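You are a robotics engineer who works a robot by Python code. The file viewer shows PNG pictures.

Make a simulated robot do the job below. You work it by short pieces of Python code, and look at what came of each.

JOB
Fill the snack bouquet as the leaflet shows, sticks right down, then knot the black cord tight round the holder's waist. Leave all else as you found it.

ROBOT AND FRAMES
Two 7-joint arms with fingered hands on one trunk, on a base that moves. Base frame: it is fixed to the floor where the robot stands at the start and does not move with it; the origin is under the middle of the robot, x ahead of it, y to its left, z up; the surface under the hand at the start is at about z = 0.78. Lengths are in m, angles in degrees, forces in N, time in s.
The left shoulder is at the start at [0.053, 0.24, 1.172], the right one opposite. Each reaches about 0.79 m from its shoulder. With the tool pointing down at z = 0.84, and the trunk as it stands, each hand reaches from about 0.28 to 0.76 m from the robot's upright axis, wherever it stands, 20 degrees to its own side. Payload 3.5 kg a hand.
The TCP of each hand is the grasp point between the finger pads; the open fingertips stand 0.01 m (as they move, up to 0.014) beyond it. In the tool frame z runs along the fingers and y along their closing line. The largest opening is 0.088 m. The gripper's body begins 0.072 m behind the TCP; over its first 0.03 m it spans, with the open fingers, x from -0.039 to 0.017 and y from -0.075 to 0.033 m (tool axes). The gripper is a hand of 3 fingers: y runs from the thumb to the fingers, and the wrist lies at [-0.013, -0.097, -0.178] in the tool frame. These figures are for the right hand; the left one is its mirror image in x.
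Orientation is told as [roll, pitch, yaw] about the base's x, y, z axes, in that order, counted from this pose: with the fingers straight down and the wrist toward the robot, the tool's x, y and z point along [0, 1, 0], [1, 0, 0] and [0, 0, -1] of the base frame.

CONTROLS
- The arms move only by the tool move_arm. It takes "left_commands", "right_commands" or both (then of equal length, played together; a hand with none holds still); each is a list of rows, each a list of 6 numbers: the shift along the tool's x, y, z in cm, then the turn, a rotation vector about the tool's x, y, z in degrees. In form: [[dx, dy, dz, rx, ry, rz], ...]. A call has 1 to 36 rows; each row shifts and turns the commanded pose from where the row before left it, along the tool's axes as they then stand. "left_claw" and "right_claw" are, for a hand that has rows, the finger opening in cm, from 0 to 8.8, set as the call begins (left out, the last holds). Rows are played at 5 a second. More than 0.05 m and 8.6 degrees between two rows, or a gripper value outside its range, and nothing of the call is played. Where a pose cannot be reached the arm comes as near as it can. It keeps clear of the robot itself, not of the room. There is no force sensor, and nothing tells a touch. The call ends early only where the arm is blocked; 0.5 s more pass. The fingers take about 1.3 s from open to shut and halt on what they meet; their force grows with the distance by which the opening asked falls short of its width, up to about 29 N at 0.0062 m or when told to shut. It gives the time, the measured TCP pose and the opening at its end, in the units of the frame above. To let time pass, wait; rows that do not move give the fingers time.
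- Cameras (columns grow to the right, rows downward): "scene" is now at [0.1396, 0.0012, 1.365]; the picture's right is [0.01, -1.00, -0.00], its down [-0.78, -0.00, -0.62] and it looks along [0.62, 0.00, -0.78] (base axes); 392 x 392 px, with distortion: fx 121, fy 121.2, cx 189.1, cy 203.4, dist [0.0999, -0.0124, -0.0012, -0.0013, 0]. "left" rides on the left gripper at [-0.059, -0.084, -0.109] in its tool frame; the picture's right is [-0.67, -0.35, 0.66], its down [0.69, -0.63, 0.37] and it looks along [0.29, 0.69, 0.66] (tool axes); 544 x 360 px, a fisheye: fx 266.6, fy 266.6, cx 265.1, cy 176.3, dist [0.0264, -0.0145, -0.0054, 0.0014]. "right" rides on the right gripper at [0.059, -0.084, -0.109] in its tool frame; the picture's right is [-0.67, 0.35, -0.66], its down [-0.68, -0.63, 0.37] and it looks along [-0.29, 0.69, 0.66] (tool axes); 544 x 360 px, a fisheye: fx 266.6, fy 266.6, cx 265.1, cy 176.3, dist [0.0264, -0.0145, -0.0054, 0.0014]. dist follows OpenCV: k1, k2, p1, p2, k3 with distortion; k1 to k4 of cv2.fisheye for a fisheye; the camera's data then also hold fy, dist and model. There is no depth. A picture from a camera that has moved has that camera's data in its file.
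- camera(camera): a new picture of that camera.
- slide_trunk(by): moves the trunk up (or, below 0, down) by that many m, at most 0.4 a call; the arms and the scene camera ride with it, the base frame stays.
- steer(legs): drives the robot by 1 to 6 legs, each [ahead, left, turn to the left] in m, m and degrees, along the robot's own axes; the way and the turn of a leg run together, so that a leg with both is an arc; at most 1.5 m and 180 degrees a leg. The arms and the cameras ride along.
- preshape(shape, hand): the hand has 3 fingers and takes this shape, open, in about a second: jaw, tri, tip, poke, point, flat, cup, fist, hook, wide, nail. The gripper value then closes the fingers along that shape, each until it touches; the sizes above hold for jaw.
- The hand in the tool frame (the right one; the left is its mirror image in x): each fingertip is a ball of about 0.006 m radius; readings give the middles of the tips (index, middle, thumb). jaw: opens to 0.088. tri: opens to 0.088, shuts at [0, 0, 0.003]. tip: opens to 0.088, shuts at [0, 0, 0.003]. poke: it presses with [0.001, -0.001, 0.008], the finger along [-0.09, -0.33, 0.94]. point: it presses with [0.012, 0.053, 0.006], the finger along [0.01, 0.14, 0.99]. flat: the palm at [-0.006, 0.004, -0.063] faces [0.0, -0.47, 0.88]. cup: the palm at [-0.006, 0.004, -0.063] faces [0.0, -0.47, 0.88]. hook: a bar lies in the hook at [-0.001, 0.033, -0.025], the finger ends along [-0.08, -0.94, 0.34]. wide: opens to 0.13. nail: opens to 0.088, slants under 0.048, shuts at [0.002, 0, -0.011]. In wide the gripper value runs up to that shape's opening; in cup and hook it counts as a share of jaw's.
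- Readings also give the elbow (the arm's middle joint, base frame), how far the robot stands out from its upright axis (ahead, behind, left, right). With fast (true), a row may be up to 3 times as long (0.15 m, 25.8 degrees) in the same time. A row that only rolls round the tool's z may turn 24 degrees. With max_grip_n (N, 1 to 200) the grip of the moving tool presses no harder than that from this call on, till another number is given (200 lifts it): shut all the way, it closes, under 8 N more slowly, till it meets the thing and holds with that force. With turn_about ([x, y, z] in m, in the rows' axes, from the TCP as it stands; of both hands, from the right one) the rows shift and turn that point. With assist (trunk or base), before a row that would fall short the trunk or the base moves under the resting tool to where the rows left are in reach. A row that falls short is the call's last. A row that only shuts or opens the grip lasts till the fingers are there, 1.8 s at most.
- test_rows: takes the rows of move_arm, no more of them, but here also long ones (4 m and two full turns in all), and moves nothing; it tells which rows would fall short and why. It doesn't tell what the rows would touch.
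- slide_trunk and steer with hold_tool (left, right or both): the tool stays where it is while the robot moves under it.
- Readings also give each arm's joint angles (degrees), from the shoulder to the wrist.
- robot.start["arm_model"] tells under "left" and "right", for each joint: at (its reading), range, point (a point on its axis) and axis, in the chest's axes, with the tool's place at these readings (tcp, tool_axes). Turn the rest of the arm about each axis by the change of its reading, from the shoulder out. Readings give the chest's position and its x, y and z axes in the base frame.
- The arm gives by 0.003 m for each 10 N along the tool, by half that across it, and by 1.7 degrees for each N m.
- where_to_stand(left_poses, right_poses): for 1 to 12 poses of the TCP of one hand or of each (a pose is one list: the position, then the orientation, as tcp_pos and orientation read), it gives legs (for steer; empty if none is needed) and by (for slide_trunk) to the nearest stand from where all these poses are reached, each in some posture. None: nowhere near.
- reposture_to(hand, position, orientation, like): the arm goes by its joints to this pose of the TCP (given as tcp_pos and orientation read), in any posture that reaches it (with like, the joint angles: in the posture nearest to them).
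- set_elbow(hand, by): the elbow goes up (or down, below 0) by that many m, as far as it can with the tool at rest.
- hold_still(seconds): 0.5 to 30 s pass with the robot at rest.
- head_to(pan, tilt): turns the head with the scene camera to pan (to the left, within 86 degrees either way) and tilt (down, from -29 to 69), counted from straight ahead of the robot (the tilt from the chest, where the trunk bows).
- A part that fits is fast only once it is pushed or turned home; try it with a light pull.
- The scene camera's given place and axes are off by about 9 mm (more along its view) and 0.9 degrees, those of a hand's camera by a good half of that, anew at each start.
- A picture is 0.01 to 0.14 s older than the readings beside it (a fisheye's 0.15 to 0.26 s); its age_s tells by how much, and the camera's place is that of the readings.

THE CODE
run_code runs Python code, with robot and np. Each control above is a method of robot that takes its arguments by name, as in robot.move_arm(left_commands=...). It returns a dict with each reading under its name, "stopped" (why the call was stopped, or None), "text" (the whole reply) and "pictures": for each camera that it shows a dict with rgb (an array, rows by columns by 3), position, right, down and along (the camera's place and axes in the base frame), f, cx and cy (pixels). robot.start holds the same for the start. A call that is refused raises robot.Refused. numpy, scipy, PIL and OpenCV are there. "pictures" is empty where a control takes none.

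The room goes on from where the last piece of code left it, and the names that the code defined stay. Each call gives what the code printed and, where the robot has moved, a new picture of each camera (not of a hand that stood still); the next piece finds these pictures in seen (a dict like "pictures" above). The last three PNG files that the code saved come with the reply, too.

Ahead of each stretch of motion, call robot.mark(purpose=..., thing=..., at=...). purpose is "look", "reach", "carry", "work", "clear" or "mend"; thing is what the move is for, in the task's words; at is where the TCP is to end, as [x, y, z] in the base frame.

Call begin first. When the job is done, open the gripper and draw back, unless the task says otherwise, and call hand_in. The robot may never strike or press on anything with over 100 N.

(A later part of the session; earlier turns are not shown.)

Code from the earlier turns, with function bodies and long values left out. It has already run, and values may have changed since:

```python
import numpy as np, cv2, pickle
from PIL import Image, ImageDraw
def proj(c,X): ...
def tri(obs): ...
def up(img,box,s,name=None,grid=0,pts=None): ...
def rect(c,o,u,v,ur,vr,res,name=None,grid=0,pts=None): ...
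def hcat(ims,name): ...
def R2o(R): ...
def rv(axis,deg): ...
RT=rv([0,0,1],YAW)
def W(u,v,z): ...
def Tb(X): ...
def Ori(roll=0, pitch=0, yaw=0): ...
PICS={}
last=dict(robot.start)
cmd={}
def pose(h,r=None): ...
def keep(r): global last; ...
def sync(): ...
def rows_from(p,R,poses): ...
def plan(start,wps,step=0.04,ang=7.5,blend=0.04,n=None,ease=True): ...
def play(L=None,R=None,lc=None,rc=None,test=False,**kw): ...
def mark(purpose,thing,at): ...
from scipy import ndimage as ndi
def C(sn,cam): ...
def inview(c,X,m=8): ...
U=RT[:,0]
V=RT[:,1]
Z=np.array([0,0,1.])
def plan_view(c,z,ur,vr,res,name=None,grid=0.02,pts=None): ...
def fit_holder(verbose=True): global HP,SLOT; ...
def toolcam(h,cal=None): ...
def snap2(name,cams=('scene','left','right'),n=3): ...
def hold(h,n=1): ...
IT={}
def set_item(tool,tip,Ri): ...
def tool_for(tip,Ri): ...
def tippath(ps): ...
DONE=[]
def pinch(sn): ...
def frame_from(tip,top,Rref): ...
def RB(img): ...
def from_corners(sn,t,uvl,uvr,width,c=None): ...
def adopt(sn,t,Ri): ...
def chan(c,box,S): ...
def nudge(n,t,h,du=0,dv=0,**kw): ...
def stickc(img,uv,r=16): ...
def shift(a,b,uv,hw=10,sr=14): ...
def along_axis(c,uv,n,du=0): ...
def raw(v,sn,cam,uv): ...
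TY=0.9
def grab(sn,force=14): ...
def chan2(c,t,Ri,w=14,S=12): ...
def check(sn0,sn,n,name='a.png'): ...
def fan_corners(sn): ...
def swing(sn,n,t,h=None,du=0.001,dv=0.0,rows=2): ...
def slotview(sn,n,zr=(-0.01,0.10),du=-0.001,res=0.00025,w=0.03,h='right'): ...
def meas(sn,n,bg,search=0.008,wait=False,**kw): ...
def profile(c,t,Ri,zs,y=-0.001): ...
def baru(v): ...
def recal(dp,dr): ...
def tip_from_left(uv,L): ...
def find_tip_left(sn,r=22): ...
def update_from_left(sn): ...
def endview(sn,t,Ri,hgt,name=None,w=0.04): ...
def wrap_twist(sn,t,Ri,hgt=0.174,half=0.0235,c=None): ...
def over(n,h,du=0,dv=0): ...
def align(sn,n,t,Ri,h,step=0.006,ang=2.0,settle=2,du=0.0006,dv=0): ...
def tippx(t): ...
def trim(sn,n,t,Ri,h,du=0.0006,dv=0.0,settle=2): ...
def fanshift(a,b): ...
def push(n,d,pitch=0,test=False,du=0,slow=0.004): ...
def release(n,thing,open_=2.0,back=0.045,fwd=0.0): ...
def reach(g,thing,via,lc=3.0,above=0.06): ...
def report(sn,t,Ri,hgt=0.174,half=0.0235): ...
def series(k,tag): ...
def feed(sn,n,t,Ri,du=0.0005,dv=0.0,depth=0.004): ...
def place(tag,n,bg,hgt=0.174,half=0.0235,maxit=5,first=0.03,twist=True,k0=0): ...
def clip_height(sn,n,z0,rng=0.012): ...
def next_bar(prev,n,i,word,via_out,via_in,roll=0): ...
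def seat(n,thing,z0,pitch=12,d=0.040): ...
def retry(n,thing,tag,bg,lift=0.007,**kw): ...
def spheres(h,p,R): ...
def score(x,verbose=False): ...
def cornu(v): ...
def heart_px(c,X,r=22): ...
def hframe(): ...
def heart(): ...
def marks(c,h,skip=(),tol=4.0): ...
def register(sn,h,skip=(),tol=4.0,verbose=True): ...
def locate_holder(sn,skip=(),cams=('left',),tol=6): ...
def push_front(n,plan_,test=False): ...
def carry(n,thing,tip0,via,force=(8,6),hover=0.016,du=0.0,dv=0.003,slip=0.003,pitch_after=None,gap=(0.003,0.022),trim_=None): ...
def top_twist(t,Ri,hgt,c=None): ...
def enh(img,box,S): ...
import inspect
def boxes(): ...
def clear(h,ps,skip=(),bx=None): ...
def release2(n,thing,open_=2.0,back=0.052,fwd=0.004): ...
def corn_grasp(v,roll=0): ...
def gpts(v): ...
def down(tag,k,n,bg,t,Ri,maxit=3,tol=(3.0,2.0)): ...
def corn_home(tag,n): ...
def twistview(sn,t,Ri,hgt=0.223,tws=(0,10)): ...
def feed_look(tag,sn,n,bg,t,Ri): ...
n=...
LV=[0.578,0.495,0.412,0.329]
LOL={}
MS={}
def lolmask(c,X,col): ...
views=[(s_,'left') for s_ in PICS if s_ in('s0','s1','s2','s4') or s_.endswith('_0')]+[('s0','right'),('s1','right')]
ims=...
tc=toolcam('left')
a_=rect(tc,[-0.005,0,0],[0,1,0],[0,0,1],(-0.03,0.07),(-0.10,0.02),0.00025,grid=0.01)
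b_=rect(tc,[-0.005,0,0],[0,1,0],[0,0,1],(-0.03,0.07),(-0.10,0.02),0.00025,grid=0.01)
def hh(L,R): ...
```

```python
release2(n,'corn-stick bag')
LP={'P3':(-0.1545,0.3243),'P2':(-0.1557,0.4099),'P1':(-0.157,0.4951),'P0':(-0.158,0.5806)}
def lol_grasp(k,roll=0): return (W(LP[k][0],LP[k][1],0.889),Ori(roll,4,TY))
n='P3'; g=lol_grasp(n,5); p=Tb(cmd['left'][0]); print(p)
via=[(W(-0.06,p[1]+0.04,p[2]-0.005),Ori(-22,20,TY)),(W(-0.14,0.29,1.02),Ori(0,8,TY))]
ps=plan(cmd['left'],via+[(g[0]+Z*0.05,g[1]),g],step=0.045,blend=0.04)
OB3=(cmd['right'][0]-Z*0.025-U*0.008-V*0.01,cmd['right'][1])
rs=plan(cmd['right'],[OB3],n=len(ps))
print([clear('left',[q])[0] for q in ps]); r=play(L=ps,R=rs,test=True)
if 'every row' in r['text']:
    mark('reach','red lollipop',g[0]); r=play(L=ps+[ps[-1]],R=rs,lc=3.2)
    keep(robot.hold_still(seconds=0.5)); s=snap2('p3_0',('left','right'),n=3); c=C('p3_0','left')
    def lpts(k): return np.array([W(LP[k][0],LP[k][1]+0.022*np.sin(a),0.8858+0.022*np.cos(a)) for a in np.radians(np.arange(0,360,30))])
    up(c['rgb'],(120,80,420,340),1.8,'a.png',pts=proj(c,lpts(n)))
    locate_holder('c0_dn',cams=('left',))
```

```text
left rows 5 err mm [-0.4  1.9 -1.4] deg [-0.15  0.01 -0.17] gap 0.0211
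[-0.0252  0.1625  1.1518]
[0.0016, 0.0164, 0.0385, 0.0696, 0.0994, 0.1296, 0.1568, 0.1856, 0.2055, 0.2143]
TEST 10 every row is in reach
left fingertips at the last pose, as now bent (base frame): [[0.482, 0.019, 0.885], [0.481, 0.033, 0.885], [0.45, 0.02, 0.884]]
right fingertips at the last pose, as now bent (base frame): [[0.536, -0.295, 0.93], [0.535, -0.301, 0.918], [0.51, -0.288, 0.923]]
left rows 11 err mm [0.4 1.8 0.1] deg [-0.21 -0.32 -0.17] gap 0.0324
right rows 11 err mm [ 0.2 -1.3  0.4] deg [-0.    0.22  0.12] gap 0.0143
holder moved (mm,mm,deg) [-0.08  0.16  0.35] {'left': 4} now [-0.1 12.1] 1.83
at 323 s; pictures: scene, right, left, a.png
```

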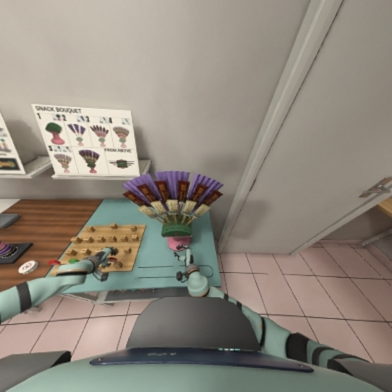

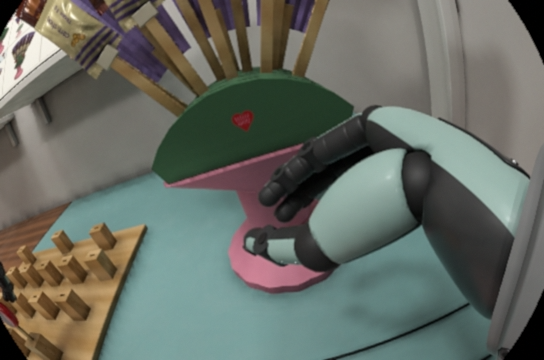

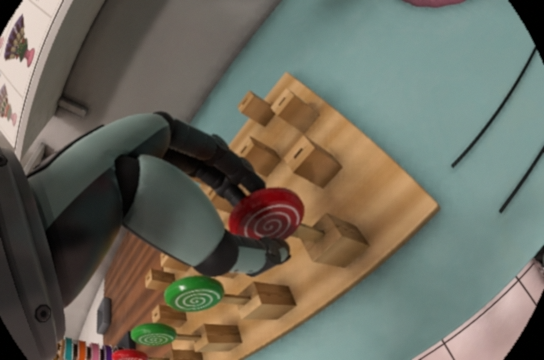

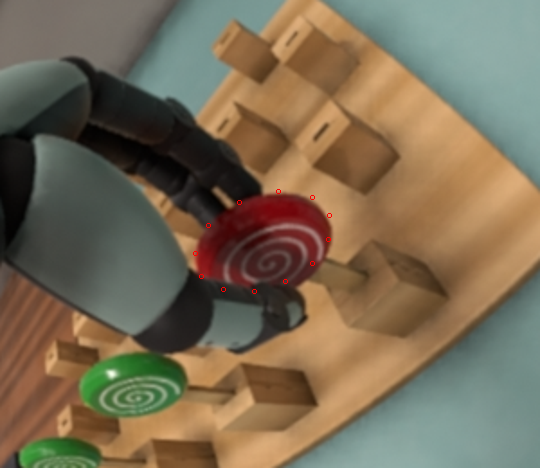

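```python
def carry2(n,thing,tip0,via,force=(8,6),hover=0.012,du=0.0,dv=0.0,slip=0.001,gap=(0.004,0.02)):
    p,R=cmd['left']; set_item(cmd['left'],tip0-Z*slip,Ori(0,0,TY))
    up_=[(p+Z*z,R) for z in (0.004,0.014,0.030,0.048)]
    wps=[(p+Z*0.065,R)]+[tool_for(W(*q[:3]),Ori(q[3],0,TY)@rv([1,0,0],q[4])) for q in via]+[over(n,hover,du=du,dv=dv)]
    ps=plan(up_[-1],wps,step=0.036,blend=0.05)
    cl=clear('left',ps); hd=min(hh(q,cmd['right']) for q in ps); print('clear',cl,'hands',hd)
    r=play(L=up_+ps,test=True); assert 'every row' in r['text'] and cl[0]>-0.006 and hd[0]>0.01
    play(L=hold('left'),lc=0,max_grip_n=force[0]); print('tips',last['left_fingertips'])
    assert gap[0]<=last['left_finger_gap']<=gap[1],'gap'
    mark('carry',thing,over(n,-0.04)[0])
    play(L=up_); r=play(L=ps,max_grip_n=force[1]); assert not r['stopped']
IT['lean']=-10; IT['probe']=((0.6,0),)
carry2(n,'red lollipop',W(LP[n][0],LP[n][1],0.794),[(-0.13,0.24,0.92,8,-3),(-0.075,0.11,1.005,14,-10),(-0.06,0.0,1.008,24,-10)])
t,Ri=meas('p3_1',n,'p3_0',0.02,wait=True); print(last['left_fingertips'])
```

```text
clear (-0.0027, 'C4', 14, 6) hands (0.078, 0, 0)
TEST 19 every row is in reach
left fingertips at the last pose, as now bent (base frame): [[0.632, -0.381, 1.065], [0.63, -0.369, 1.073], [0.588, -0.378, 1.059]]
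left rows 1 err mm [ 0.8  2.  -0.1] deg [-0.21 -0.32 -0.17] gap 0.0073
tips [[-0.0052, 0.0067, 0.0037], [0.0091, 0.007, 0.0044], [0.0001, -0.0113, 0.0022]]
left rows 4 err mm [ 0.9  1.  -1.7] deg [-0.11 -0.32 -0.26] gap 0.0062
left rows 15 err mm [ 1.9  1.1 -3.2] deg [ 0.18 -0.19  0.24] gap 0.0058
  reg left 2 shift px [ 0.1 -1.5] rms 0.23
  reg right 1 shift px [ 2.2 -1.4] rms 0.01
  tip: left -1.3  back 1.7  above 7.3 mm | rot [-10.6  -0.4  -0.1] | len 97.7 rms [np.float64(0.12), np.float64(0.17)]
[[-0.0052, 0.0067, 0.0037], [0.0106, 0.0074, 0.0041], [0.0007, -0.0111, 0.0019]]
at 331 s; pictures: scene, left, a.png
```

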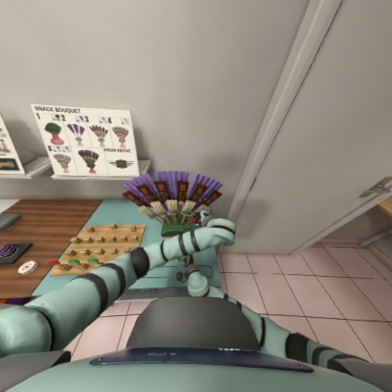

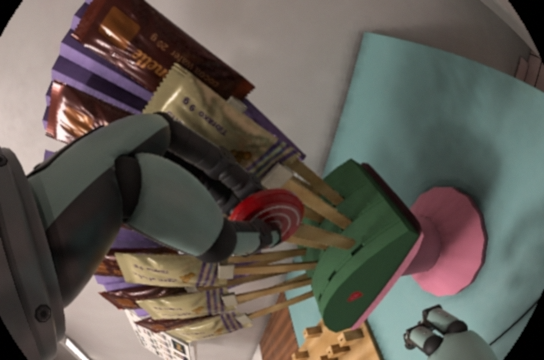

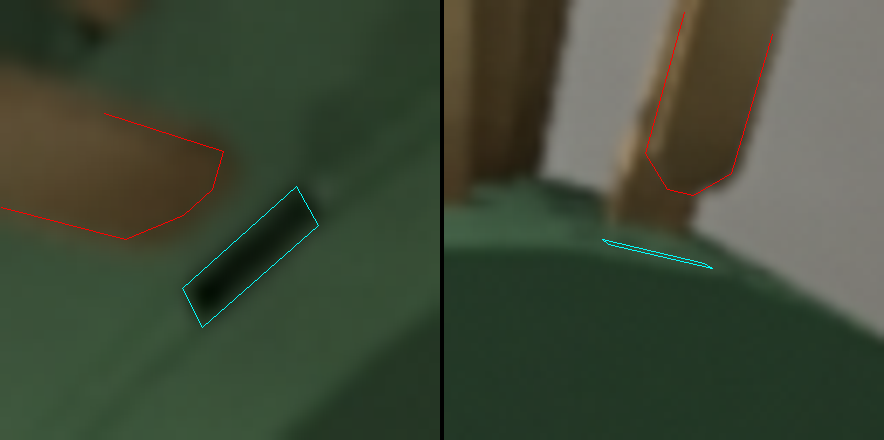

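```python
down('p3',1,n,'p3_0',t,Ri)
```

```text
left rows 1 err mm [ 1.   1.6 -2.7] deg [ 0.02 -0.08  0.06] gap 0.0058
  reg left 2 shift px [ 0.4 -1.6] rms 0.19
  reg right 1 shift px [ 2.3 -1.3] rms 0.01
  tip: left -0.1  back -1.9  above 4.3 mm | rot [-9. -0. -0.] | len 96.2 rms [np.float64(0.07), np.float64(0.15)]
   [[-0.0052, 0.0067, 0.0037], [0.0106, 0.0074, 0.0041], [0.0007, -0.0111, 0.0019]]
left rows 4 err mm [ 1.   1.6 -2.5] deg [-0.06  0.09  0.09] gap 0.0058
slip px [[-2.6, -1.3, 0.8]] [[-0.0052, 0.0067, 0.0037], [0.0106, 0.0074, 0.0041], [0.0, -0.0107, 0.0016]]
  reg left 2 shift px [ 0.  -1.5] rms 0.18
  reg right 1 shift px [ 2.2 -1.3] rms 0.01
  tip: left -0.3  back -1.1  above 0.6 mm | rot [-10.3  -0.3   0. ] | len 91.8 rms [np.float64(0.07), np.float64(0.15)]
at 334 s; pictures: scene, left, a.png, b.png
```

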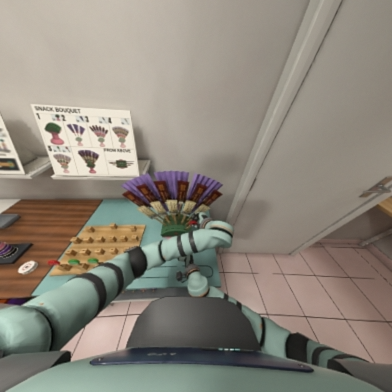

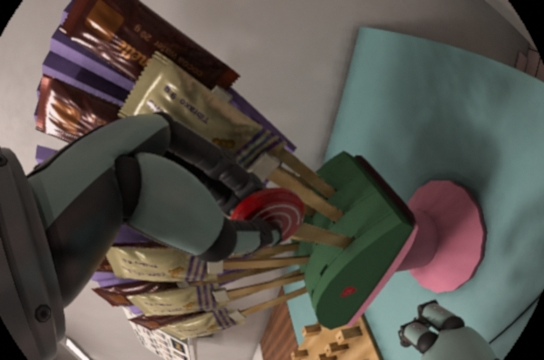

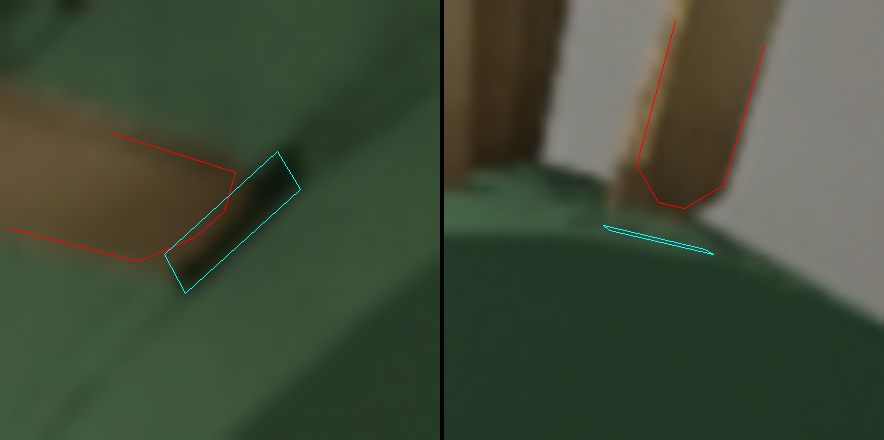

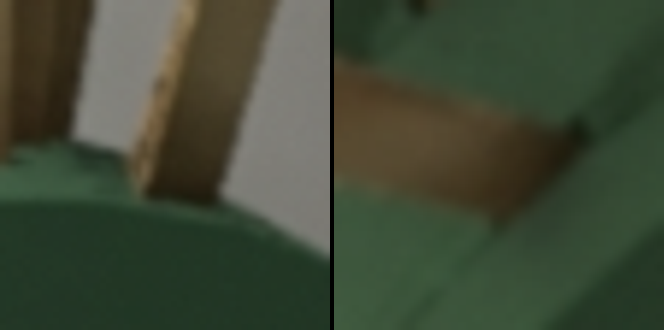

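```python
PPUSH=[(0.008,-7,6),(0.013,-5,13),(0.020,-3.2,20),(0.028,-2.2,25),(0.036,-1.5,28),(0.0435,-1.3,28)]
def lol_home(tag,n,thing):
    r=push_front(n,PPUSH,test=True); assert 'every row' in r['text']
    mark('work',thing,over(n,-0.04)[0]); e,Rs,a=SLOT[n]
    r=push_front(n,PPUSH); keep(robot.hold_still(seconds=0.5)); s=snap2(tag+'_dn',('left','right'),n=2)
    print(last['left_fingertips'],'pinch above slot',(e-pinch(tag+'_dn'))@Rs[:,2])
    hcat([Image.fromarray(s['right']['rgb']),slotview(tag+'_dn',n,zr=(-0.01,0.085),du=-0.003)],'a.png')
lol_home('p3',n,'red lollipop')
c=register('p3_2','right',skip=(n,),verbose=False); _,tt,RR=IT['last']
rect(c,tt-RR[:,1]*0.002,-RR[:,0],-RR[:,2],(-0.03,0.03),(0.12,-0.01),0.00025,'b.png',grid=0.01)
```

```text
TEST 6 every row is in reach
left fingertips at the last pose, as now bent (base frame): [[0.629, -0.357, 1.019], [0.628, -0.344, 1.027], [0.612, -0.35, 1.015]]
left rows 6 err mm [-1.8 -0.3 -0.1] deg [-0.05 -0.06  0.23] gap 0.0056
[[-0.0048, 0.0103, 0.0033], [0.01, 0.0088, 0.0052], [0.0014, -0.0096, 0.0024]] pinch above slot 0.05581974670539704
at 336 s; pictures: scene, left, a.png, b.png
```

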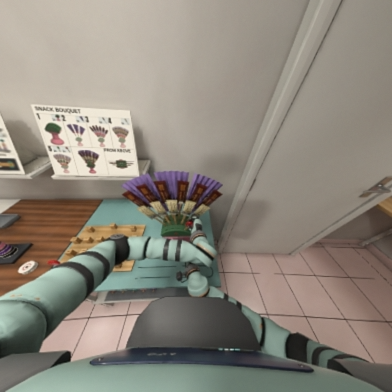

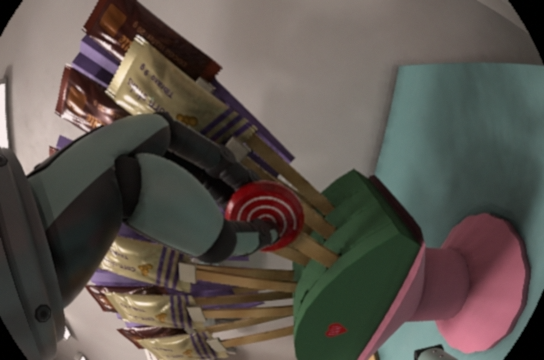

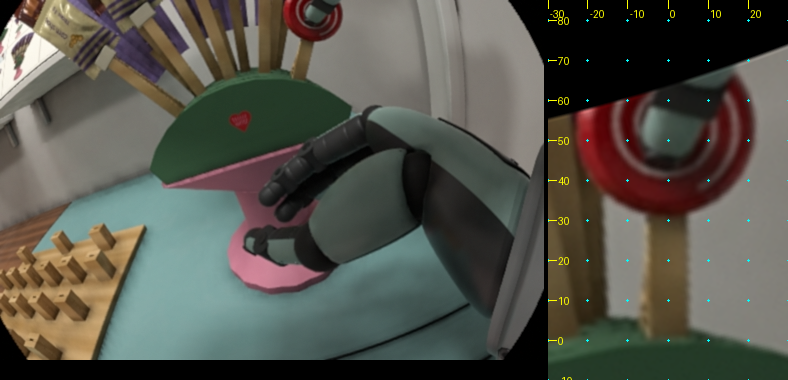

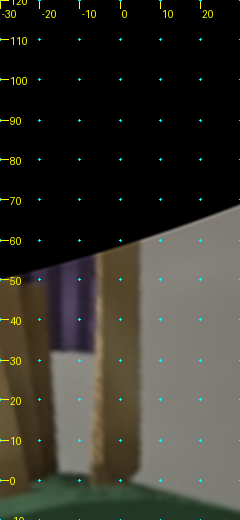

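```python
def release3(n,thing,open_=1.9):
    if n not in DONE: DONE.append(n)
    Rs=SLOT[n][1]; ax=Rs[:,2]; p,R=cmd['left']
    mark('clear',thing,p-ax*0.04); ds=[(0.003,0.001),(0.006,0.004),(0.018,0.004),(0.032,0.005),(0.042,0.012)]
    play(L=[(p-ax*d-Rs[:,1]*f,R) for d,f in ds],lc=open_,max_grip_n=8)
def next_lol(k,thing,roll,r0):
    g=lol_grasp(k,roll); p=Tb(cmd['left'][0]); print(p)
    via=[(W(-0.08,p[1]+0.03,p[2]+0.02),Ori(r0,28,TY)),(W(-0.135,0.20,1.06),Ori(roll,14,TY)),(W(-0.155,LP[k][1]-0.03,0.99),Ori(roll,6,TY))]
    ps=plan(cmd['left'],via+[(g[0]+Z*0.05,g[1]),g],step=0.045,blend=0.04)
    cl=clear('left',ps[1:]); hd=min(hh(q,cmd['right']) for q in ps); print('clear',cl,hd); r=play(L=ps,test=True)
    assert 'every row' in r['text'] and cl[0]>0 and hd[0]>0.008
    mark('reach',thing,g[0]); r=play(L=ps+[ps[-1]],lc=3.2)
    keep(robot.hold_still(seconds=0.5)); s=snap2(k.lower()+'_0',('left','right'),n=3); c=C(k.lower()+'_0','left')
    hcat([up(c['rgb'],(120,80,420,340),1.6,pts=proj(c,lpts(k))),Image.fromarray(s['right']['rgb'])],'a.png')
release3(n,'red lollipop'); n='P2'; next_lol(n,'green lollipop',2,18)
```

```text
left rows 5 err mm [-0.3  1.1 -1.9] deg [-0.05 -0.06  0.13] gap 0.0191
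[-0.0523 -0.0858  1.0599]
clear (0.0162, 'P3', 0, 7) (0.049, 0, 0)
TEST 16 left hand would fall short: row 8 (row 8: joint 4 at its end (1 is at the shoulder); short by 0.029 m and 2.0 degrees; another posture of the arm reaches the last pose; with assist the robot looks for a place from which the rows are in reach)
left fingertips at the last pose, as now bent (base frame): [[0.472, 0.103, 0.885], [0.47, 0.118, 0.886], [0.44, 0.105, 0.883]]
Traceback (most recent call last):
  File "code172", line 15, in <module>
    release3(n,'red lollipop'); n='P2'; next_lol(n,'green lollipop',2,18)
                                        ~~~~~~~~^^^^^^^^^^^^^^^^^^^^^^^^^
  File "code172", line 11, in next_lol
    assert 'every row' in r['text'] and cl[0]>0 and hd[0]>0.008
           ^^^^^^^^^^^^^^^^^^^^^^^^^^^^^^^^^^^^^^^^^^^^^^^^^^^^
AssertionError
at 338 s; pictures: scene, left
```

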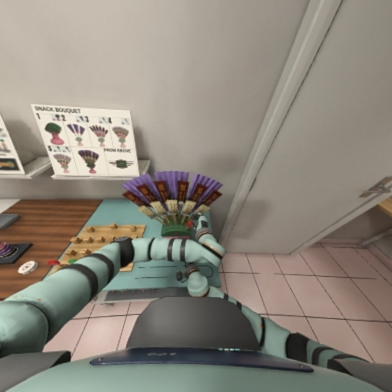

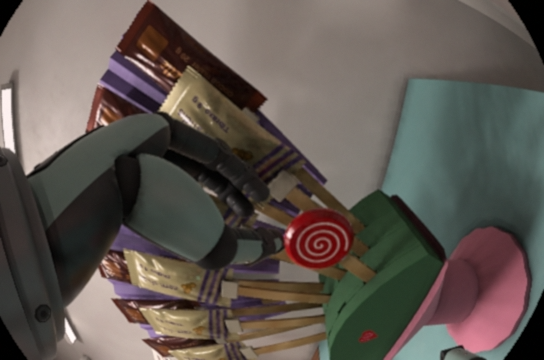

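```python
def next_lol(k,thing,roll,r0):
    g=lol_grasp(k,roll); p=Tb(cmd['left'][0]); print(p)
    via=[(W(-0.075,p[1]+0.03,p[2]+0.02),Ori(r0,28,TY)),(W(-0.08,0.18,1.05),Ori(min(roll,r0),18,TY)),(W(-0.135,LP[k][1]-0.04,0.975),Ori(roll,6,TY))]
    ps=plan(cmd['left'],via+[(g[0]+Z*0.05,g[1]),g],step=0.045,blend=0.04)
    cl=clear('left',ps[1:]); hd=min(hh(q,cmd['right']) for q in ps); print('clear',cl,hd); r=play(L=ps,test=True)
    assert 'every row' in r['text'] and cl[0]>0 and hd[0]>0.008
    mark('reach',thing,g[0]); r=play(L=ps+[ps[-1]],lc=3.2)
    keep(robot.hold_still(seconds=0.5)); s=snap2(k.lower()+'_0',('left','right'),n=3); c=C(k.lower()+'_0','left')
    hcat([up(c['rgb'],(120,80,420,340),1.6,pts=proj(c,lpts(k))),Image.fromarray(s['right']['rgb'])],'a.png')
next_lol(n,'green lollipop',2,18)
```

```text
[-0.0523 -0.0858  1.0599]
clear (0.0149, 'P3', 0, 7) (0.05, 0, 0)
TEST 16 every row is in reach
left fingertips at the last pose, as now bent (base frame): [[0.472, 0.103, 0.885], [0.47, 0.118, 0.886], [0.439, 0.105, 0.883]]
left rows 17 err mm [-0.3  3.4 -1.3] deg [-0.1  -0.2  -0.27] gap 0.0302
at 343 s; pictures: scene, left, a.png
```

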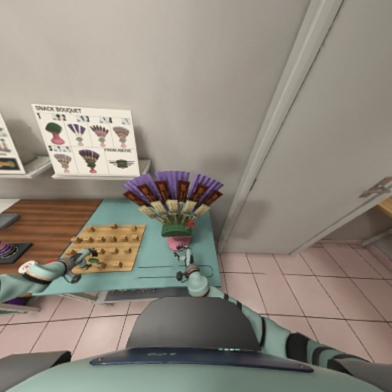

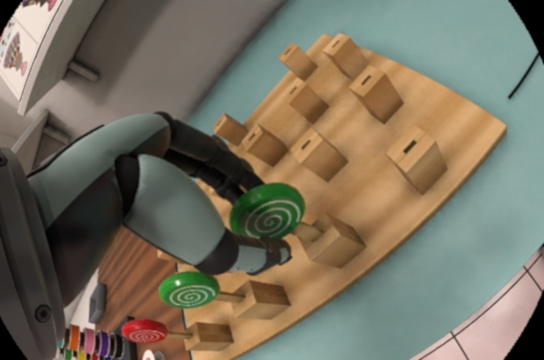

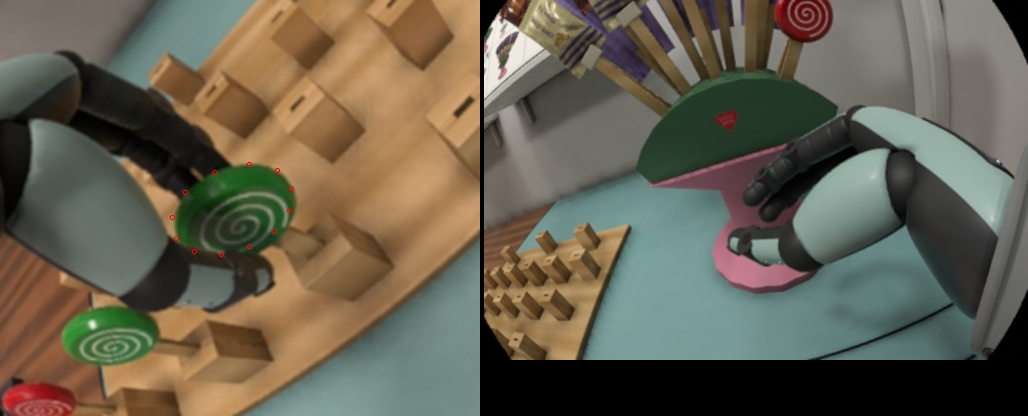

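```python
def carry2(n,thing,tip0,via,force=(8,6),hover=0.012,du=0.0,dv=0.0,slip=0.001,gap=(0.003,0.02)):
    p,R=cmd['left']; er=pose('left')[0]-p; er[2]=0
    set_item(cmd['left'],tip0-Z*slip,Ori(0,0,TY))
    if np.linalg.norm(er)>0.0015: p=p-er*0.8
    up_=[(p+Z*z,R) for z in (0.004,0.014,0.030,0.048)]
    wps=[(p+Z*0.065,R)]+[tool_for(W(*q[:3]),Ori(q[3],0,TY)@rv([1,0,0],q[4])) for q in via]+[over(n,hover,du=du,dv=dv)]
    ps=plan(up_[-1],wps,step=0.036,blend=0.05)
    cl=clear('left',ps); hd=min(hh(q,cmd['right']) for q in ps); print('clear',cl,'hands',hd)
    r=play(L=up_+ps,test=True); assert 'every row' in r['text'] and cl[0]>-0.006 and hd[0]>0.01
    play(L=[(p,R)]*(3 if np.linalg.norm(er)>0.0015 else 1),lc=0,max_grip_n=force[0]); print('tips',last['left_fingertips'])
    if last['left_finger_gap']>0.014: play(L=hold('left'),lc=0,max_grip_n=force[0]); print('tips',last['left_fingertips'])
    assert gap[0]<=last['left_finger_gap']<=gap[1],'gap'
    mark('carry',thing,over(n,-0.04)[0])
    play(L=up_); r=play(L=ps,max_grip_n=force[1]); assert not r['stopped']
IT['lean']=-10
carry2(n,'green lollipop',W(LP[n][0],LP[n][1],0.794),[(-0.12,0.30,0.90,4,-3),(-0.07,0.13,1.0,6,-10),(-0.055,0.03,1.008,9,-10)],hover=0.013)
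t,Ri=meas('p2_1',n,'p2_0',0.02,wait=True); print(last['left_fingertips'])
d=(t-SLOT[n][0])@SLOT[n][1]*1000
if max(IT['rms'])<0.2 and abs(np.linalg.norm(t-pinch('p2_1'))-0.096)<0.005 and np.hypot(d[0],d[1])<10: down('p2',1,n,'p2_0',t,Ri)
```

```text
clear (-0.0027, 'C3', 14, 6) hands (0.104, 0, 0)
TEST 19 every row is in reach
left fingertips at the last pose, as now bent (base frame): [[0.622, -0.316, 1.09], [0.621, -0.303, 1.092], [0.578, -0.316, 1.08]]
left rows 3 err mm [ 0.1  2.2 -1.2] deg [-0.1  -0.2  -0.27] gap 0.0035
tips [[-0.005, 0.0091, 0.0038], [0.0087, 0.0087, 0.005], [0.0, -0.0112, 0.0025]]
left rows 4 err mm [-1.   2.5  0.1] deg [-0.1  -0.2  -0.27] gap 0.0034
left rows 15 err mm [-1.3  0.8 -3. ] deg [ 0.08 -0.22 -0.14] gap 0.0033
  reg left 3 shift px [-0.1 -0.8] rms 0.11
  reg right 1 shift px [ 1.4 -0.7] rms 0.01
  tip: left -4.7  back -0.3  above 13.1 mm | rot [-11.6  -3.3   0.5] | len 93.3 rms [np.float64(0.12), np.float64(0.1)]
[[-0.0048, 0.0079, 0.0025], [0.0086, 0.0066, 0.0035], [0.0, -0.0105, 0.003]]
left rows 1 err mm [-1.   0.4 -2.2] deg [ 0.06 -0.27 -0.15] gap 0.0033
  reg left 2 shift px [ 1.  -2.1] rms 0.11
  reg right 1 shift px [ 1.5 -0.8] rms 0.01
  tip: left 1.3  back 1.7  above 2.3 mm | rot [-12.    0.5   0.1] | len 94.6 rms [np.float64(0.08), np.float64(0.04)]
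   [[-0.0041, 0.0089, 0.0034], [0.0086, 0.0066, 0.0035], [0.0, -0.0105, 0.003]]
left rows 4 err mm [ 0.3  0.5 -2.1] deg [ 0.26 -0.17 -0.22] gap 0.0026
slip px [[-0.3, -0.8, 0.7]] [[-0.0041, 0.0089, 0.0034], [0.0086, 0.0066, 0.0035], [0.0, -0.0105, 0.003]]
  reg left 2 shift px [ 0.6 -1.7] rms 0.04
  reg right 1 shift px [ 1.3 -0.7] rms 0.01
  tip: left 0.0  back -1.8  above 1.3 mm | rot [-10.4  -0.2   0.2] | len 88.7 rms [np.float64(0.08), np.float64(0.09)]
at 353 s; pictures: scene, left, a.png, b.png
```

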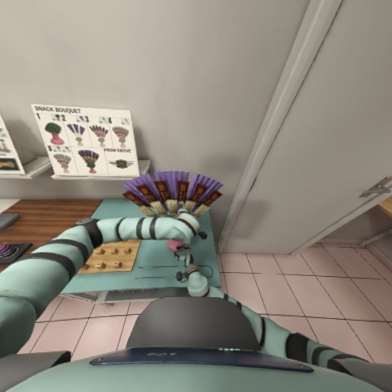

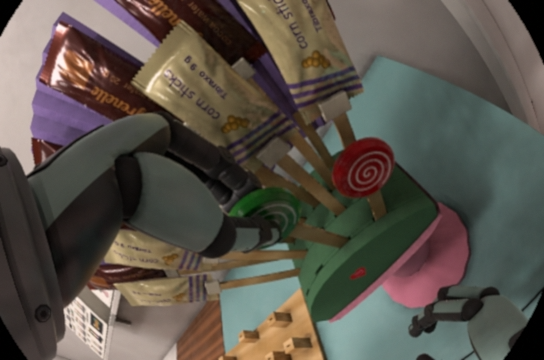

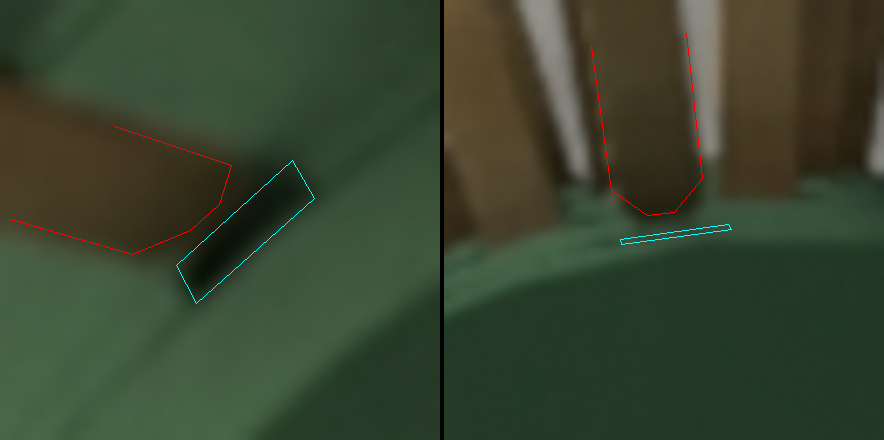

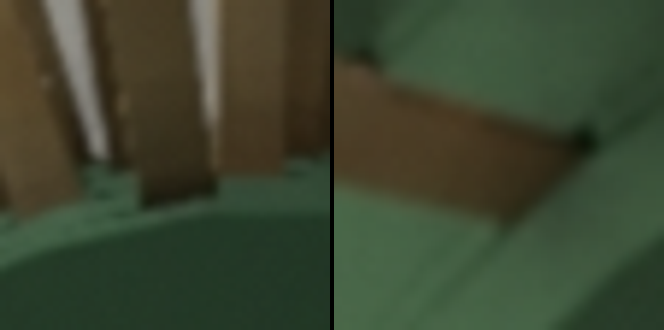

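```python
lol_home('p2',n,'green lollipop')
```

```text
TEST 6 every row is in reach
left fingertips at the last pose, as now bent (base frame): [[0.624, -0.308, 1.036], [0.621, -0.294, 1.038], [0.607, -0.303, 1.027]]
left rows 6 err mm [-1.6 -1.1  2.6] deg [-0.06 -0.15  0.04] gap 0.0049
[[-0.0048, 0.0102, 0.0037], [0.009, 0.0093, 0.0046], [0.0012, -0.0095, 0.0029]] pinch above slot 0.05490865464681601
at 355 s; pictures: scene, left, a.png
```

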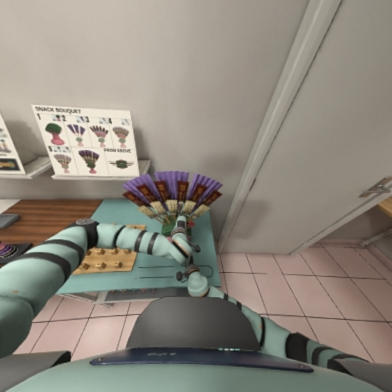

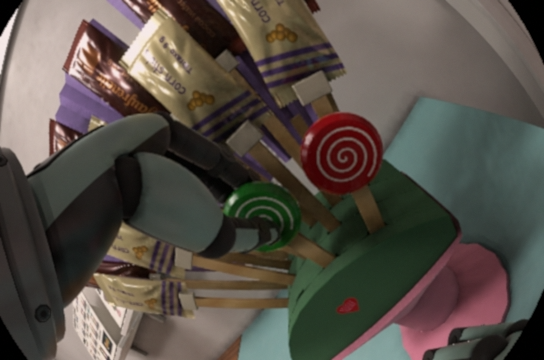

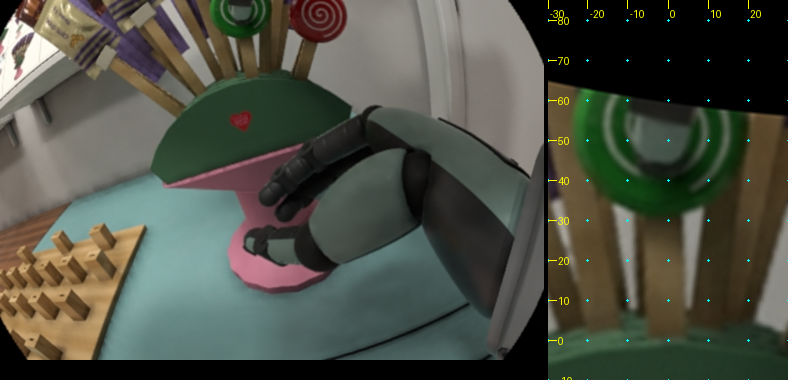

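```python
release3(n,'green lollipop'); n='P1'; next_lol(n,'green lollipop',0,5)
```

```text
left rows 5 err mm [-0.6  1.8 -1. ] deg [-0.04 -0.05 -0.06] gap 0.0197
[-0.0544 -0.0224  1.0785]
clear (0.0172, 'C0', 3, 6) (0.071, 0, 0)
TEST 16 every row is in reach
left fingertips at the last pose, as now bent (base frame): [[0.461, 0.188, 0.886], [0.459, 0.202, 0.886], [0.429, 0.189, 0.884]]
left rows 17 err mm [ 2.8  0.8 -1.6] deg [-0.1  -0.   -0.01] gap 0.0308
at 361 s; pictures: scene, left, a.png
```

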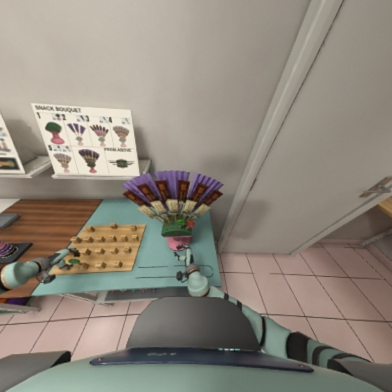

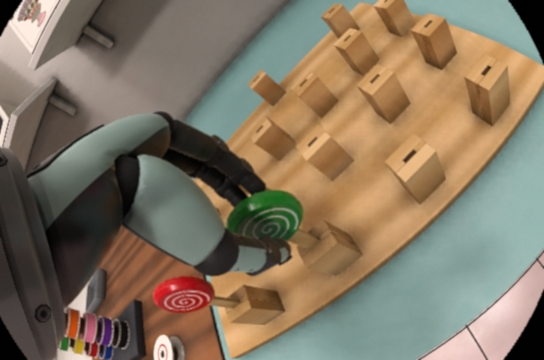

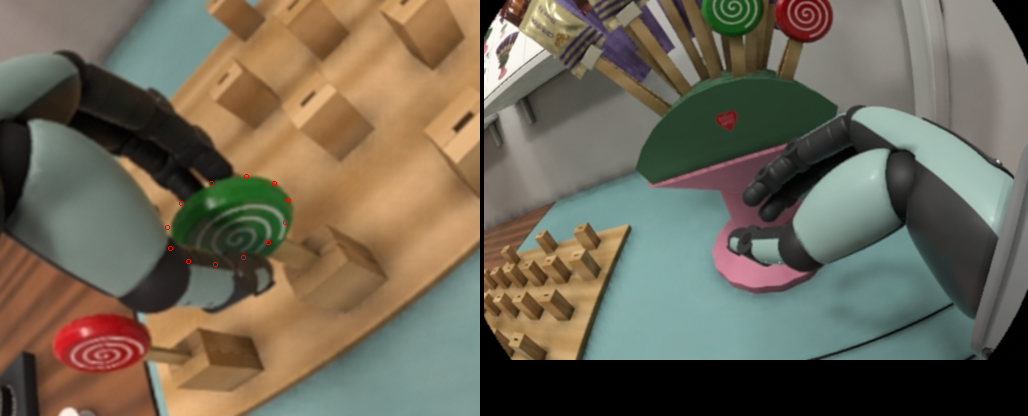

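```python
IT['lean']=-10
carry2(n,'green lollipop',W(LP[n][0],LP[n][1],0.794),[(-0.12,0.36,0.89,-2,-3),(-0.07,0.16,0.99,-7,-10),(-0.055,0.075,1.008,-9,-10)],hover=0.013,gap=(0.002,0.02))
t,Ri=meas('p1_1',n,'p1_0',0.02,wait=True); print(last['left_fingertips'])
d=(t-SLOT[n][0])@SLOT[n][1]*1000
if max(IT['rms'])<0.2 and abs(np.linalg.norm(t-pinch('p1_1'))-0.096)<0.005 and np.hypot(d[0],d[1])<10: down('p1',1,n,'p1_0',t,Ri)
```

```text
clear (-0.0027, 'C1', 15, 6) hands (0.125, 0, 0)
TEST 20 every row is in reach
left fingertips at the last pose, as now bent (base frame): [[0.612, -0.247, 1.092], [0.61, -0.234, 1.09], [0.569, -0.25, 1.08]]
left rows 3 err mm [ 1.5  2.  -1.3] deg [ 0.  -0.1  0.1] gap 0.0069
tips [[-0.0044, 0.0089, 0.0044], [0.0097, 0.0086, 0.0033], [-0.0006, -0.0114, 0.0025]]
left rows 4 err mm [-0.3  2.2 -1.1] deg [ 0.  -0.1  0.1] gap 0.0062
left rows 16 err mm [-0.1 -0.5 -2.2] deg [ 0.01 -0.29 -0.17] gap 0.0047
  reg left 2 shift px [ 0.4 -1.3] rms 0.14
  reg right 1 shift px [ 2.  -0.1] rms 0.01
  tip: left 3.2  back 4.2  above 8.0 mm | rot [-12.7   1.8   0. ] | len 99.8 rms [np.float64(0.11), np.float64(0.13)]
[[-0.005, 0.0083, 0.0039], [0.009, 0.008, 0.0035], [0.001, -0.0104, 0.0034]]
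left rows 1 err mm [-1.2  0.6 -2.9] deg [ 0.14 -0.24 -0.13] gap 0.0047
  reg left 2 shift px [ 0.6 -0.5] rms 0.08
  reg right 1 shift px [ 1.8 -0. ] rms 0.01
  tip: left 0.4  back -2.1  above 4.8 mm | rot [-9.7 -0.5  0.1] | len 96.3 rms [np.float64(0.05), np.float64(0.14)]
   [[-0.005, 0.0083, 0.0039], [0.009, 0.008, 0.0035], [-0.0008, -0.0107, 0.0029]]
left rows 1 err mm [-2.2  0.5 -2.6] deg [ 0.2  -0.04 -0.14] gap 0.0047
  reg left 2 shift px [0.4 0.1] rms 0.1
  reg right 1 shift px [ 1.8 -0.1] rms 0.01
  tip: left -1.8  back -3.3  above 3.7 mm | rot [-9.4 -2.   0.3] | len 95.6 rms [np.float64(0.05), np.float64(0.11)]
   [[-0.005, 0.0083, 0.0039], [0.009, 0.008, 0.0035], [-0.0012, -0.0103, 0.0029]]
left rows 1 err mm [-2.2  0.4 -1.8] deg [-0.1  -0.32 -0.33] gap 0.0037
  reg left 2 shift px [ 0.5 -0.8] rms 0.08
  reg right 1 shift px [ 1.9 -0.1] rms 0.01
  tip: left 0.6  back 2.5  above 4.9 mm | rot [-12.4  -0.2   0.3] | len 95.5 rms [np.float64(0.09), np.float64(0.12)]
   [[-0.005, 0.0083, 0.0039], [0.009, 0.008, 0.0035], [-0.0013, -0.0095, 0.0035]]
at 372 s; pictures: scene, left, a.png
```

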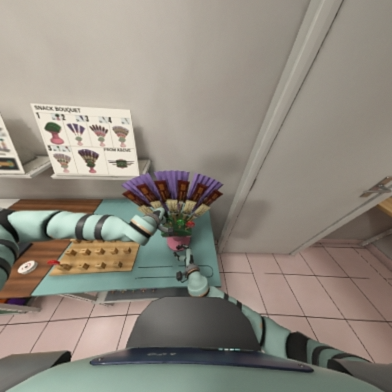

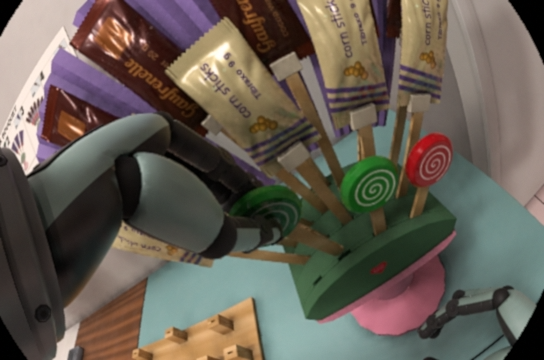

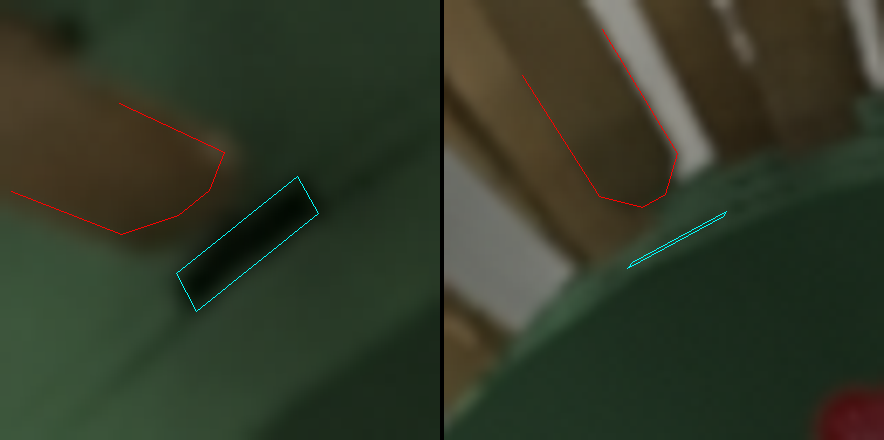

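```python
sn,t,Ri=IT['last']; feed_look('p1',sn,n,'p1_0',t,Ri)
```

```text
left rows 4 err mm [-1.2  1.6 -2.4] deg [-0.11 -0.17 -0.08] gap 0.0036
slip px [[-0.5, -0.8, 0.6]] [[-0.005, 0.0083, 0.0039], [0.0087, 0.0075, 0.0038], [0.0005, -0.0099, 0.0025]]
  reg left 2 shift px [-0.5 -1. ] rms 0.05
  reg right 1 shift px [2.  0.1] rms 0.01
  tip: left 0.1  back -1.5  above 1.6 mm | rot [-11.   -1.1   0. ] | len 89.0 rms [np.float64(0.05), np.float64(0.12)]
at 374 s; pictures: scene, left, b.png
```

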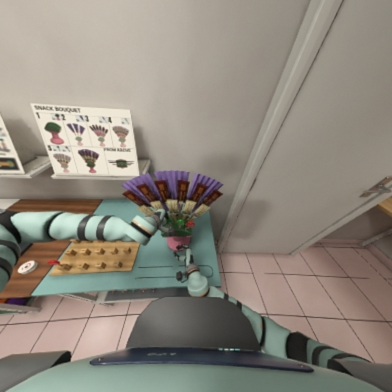

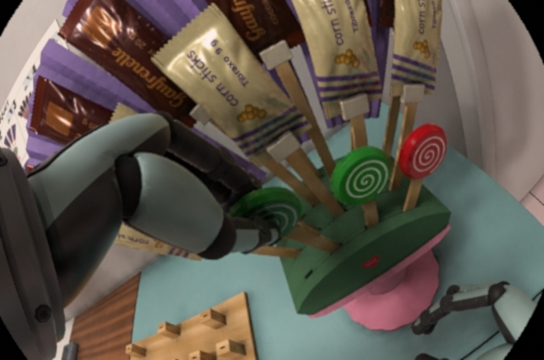

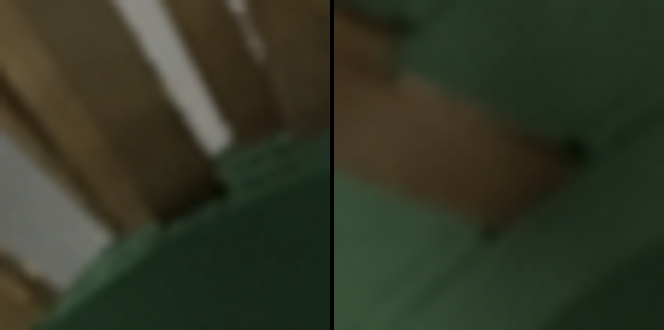

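```python
PPUSH[-1]=(0.0425,-1.3,28)
lol_home('p1',n,'green lollipop')
```

```text
TEST 6 every row is in reach
left fingertips at the last pose, as now bent (base frame): [[0.617, -0.256, 1.038], [0.615, -0.242, 1.036], [0.601, -0.255, 1.029]]
left rows 6 err mm [-1.  -0.3  1.1] deg [ 0.21 -0.16 -0.26] gap 0.0044
[[-0.0055, 0.0097, 0.0039], [0.0084, 0.0094, 0.0037], [0.0005, -0.0099, 0.0025]] pinch above slot 0.05645821196113848
at 376 s; pictures: scene, left, a.png
```

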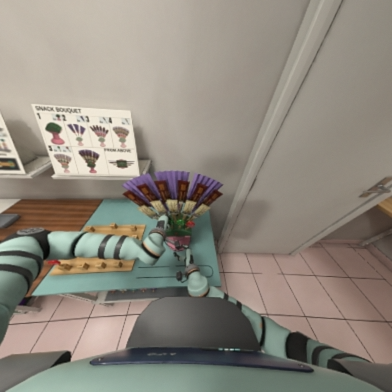

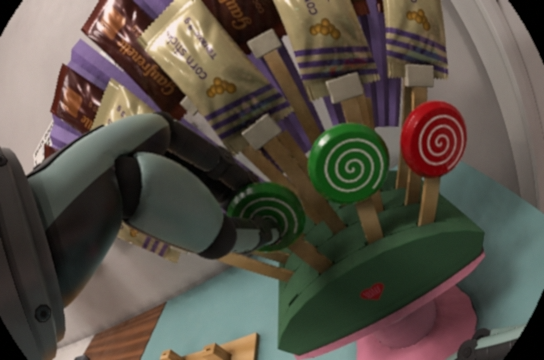

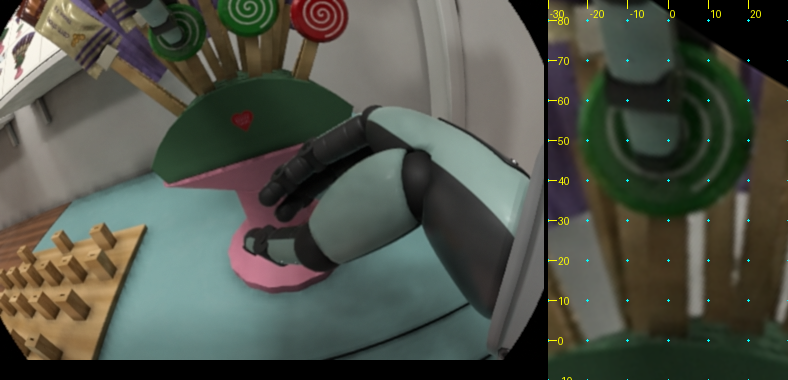

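```python
release3(n,'green lollipop'); n='P0'; next_lol(n,'red lollipop',-3,-8)
```

```text
left rows 5 err mm [-0.   0.7 -1.4] deg [ 0.19 -0.06 -0.26] gap 0.0197
[-0.0555  0.0433  1.0797]
clear (0.0176, 'C0', 1, 6) (0.081, 0, 0)
TEST 16 every row is in reach
left fingertips at the last pose, as now bent (base frame): [[0.451, 0.273, 0.886], [0.449, 0.288, 0.885], [0.419, 0.274, 0.884]]
left rows 17 err mm [-1.5  1.3 -1.2] deg [ 0.01 -0.31 -0.11] gap 0.0303
at 383 s; pictures: scene, left, a.png
```

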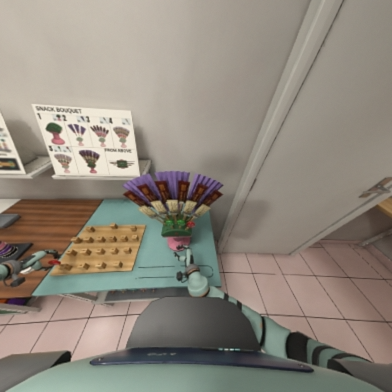

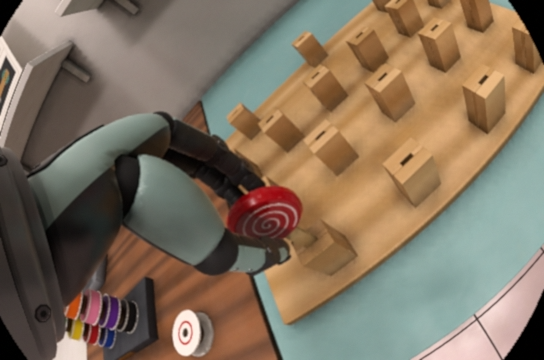

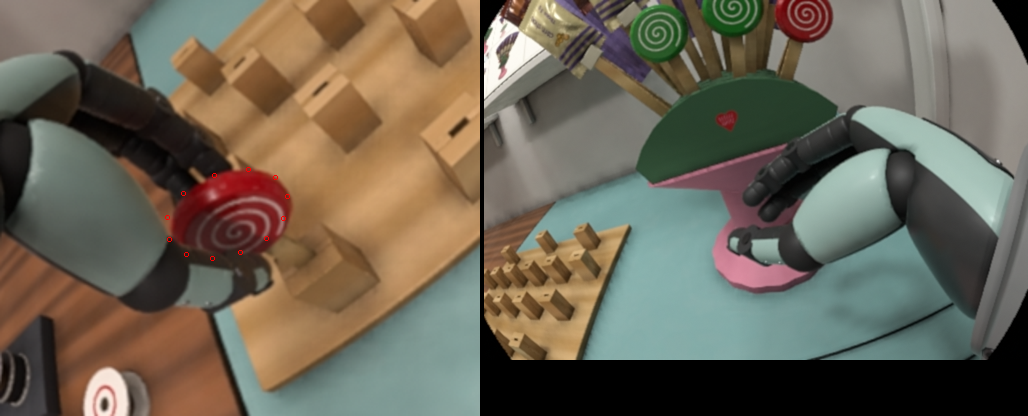

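```python
IT['lean']=-10
carry2(n,'red lollipop',W(LP[n][0],LP[n][1],0.794),[(-0.12,0.42,0.885,-8,-3),(-0.065,0.19,0.97,-22,-10),(-0.05,0.105,0.995,-28,-10)],hover=0.012,gap=(0.002,0.02))
t,Ri=meas('p0_1',n,'p0_0',0.02,wait=True); print(last['left_fingertips'])
```

```text
clear (-0.0027, 'C0', 15, 6) hands (0.148, 0, 0)
TEST 20 every row is in reach
left fingertips at the last pose, as now bent (base frame): [[0.603, -0.181, 1.07], [0.6, -0.169, 1.062], [0.561, -0.188, 1.058]]
left rows 3 err mm [ 1.3  2.  -1.4] deg [ 0.01 -0.31 -0.11] gap 0.0061
tips [[-0.005, 0.0092, 0.0045], [0.0095, 0.0093, 0.0041], [0.0004, -0.0122, 0.0026]]
left rows 4 err mm [1.7 1.5 1.5] deg [ 0.11 -0.3   0.1 ] gap 0.005
left rows 16 err mm [0.2 2.  0.1] deg [ 0.09 -0.09 -0.32] gap 0.0056
  reg left 1 shift px [-0.6 -0.2] rms 0.04
  reg right 1 shift px [ 2.3 -1.3] rms 0.01
  tip: left -1.1  back -1.4  above 11.3 mm | rot [-9.8 -2.   0.5] | len 95.1 rms [np.float64(0.19), np.float64(0.1)]
[[-0.006, 0.0079, 0.0021], [0.009, 0.008, 0.0032], [0.0004, -0.01, 0.0012]]
at 389 s; pictures: scene, left, a.png
```

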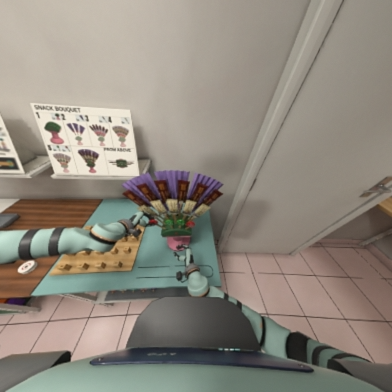

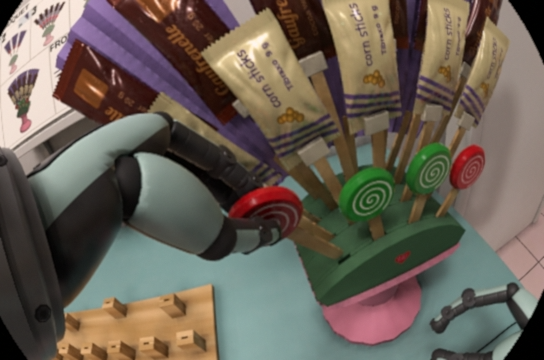

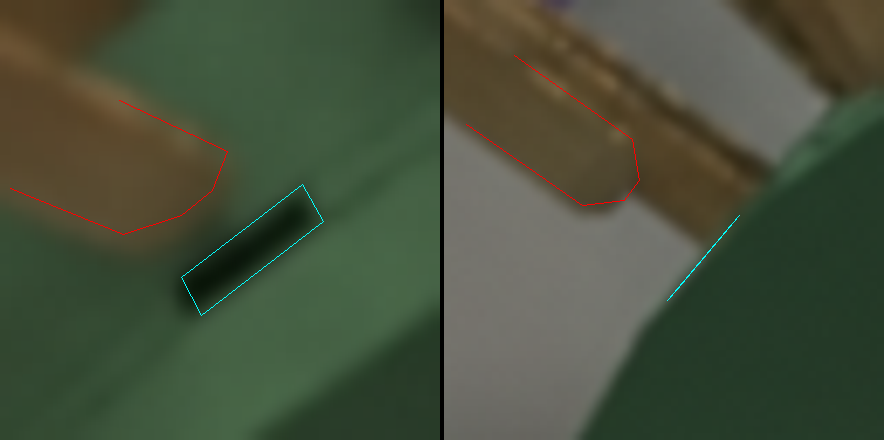

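```python
down('p0',1,n,'p0_0',t,Ri,tol=(3.0,2.6))
```

```text
left rows 1 err mm [ 0.5  0.7 -2.3] deg [ 0.11 -0.25 -0.  ] gap 0.0069
  reg left 1 shift px [-0.4 -0.9] rms 0.06
  reg right 1 shift px [ 2.3 -1.3] rms 0.01
  tip: left -1.0  back -1.4  above 3.3 mm | rot [-9.6 -1.2  0.2] | len 94.6 rms [np.float64(0.1), np.float64(0.08)]
   [[-0.006, 0.0079, 0.0021], [0.0096, 0.0065, 0.0033], [-0.0008, -0.0099, 0.0025]]
left rows 4 err mm [ 1.4  1.8 -1.2] deg [-0.16  0.18 -0.03] gap 0.0057
slip px [[-1.3, 0.7, 1.0]] [[-0.006, 0.0079, 0.0021], [0.0096, 0.0065, 0.0033], [-0.0005, -0.0096, 0.0027]]
  reg left 1 shift px [-1.1 -0.6] rms 0.07
  reg right 1 shift px [ 2.2 -1.3] rms 0.01
  tip: left -0.2  back -0.9  above 1.1 mm | rot [-9.7 -1.1  0. ] | len 90.3 rms [np.float64(0.09), np.float64(0.11)]
at 392 s; pictures: scene, left, a.png, b.png
```

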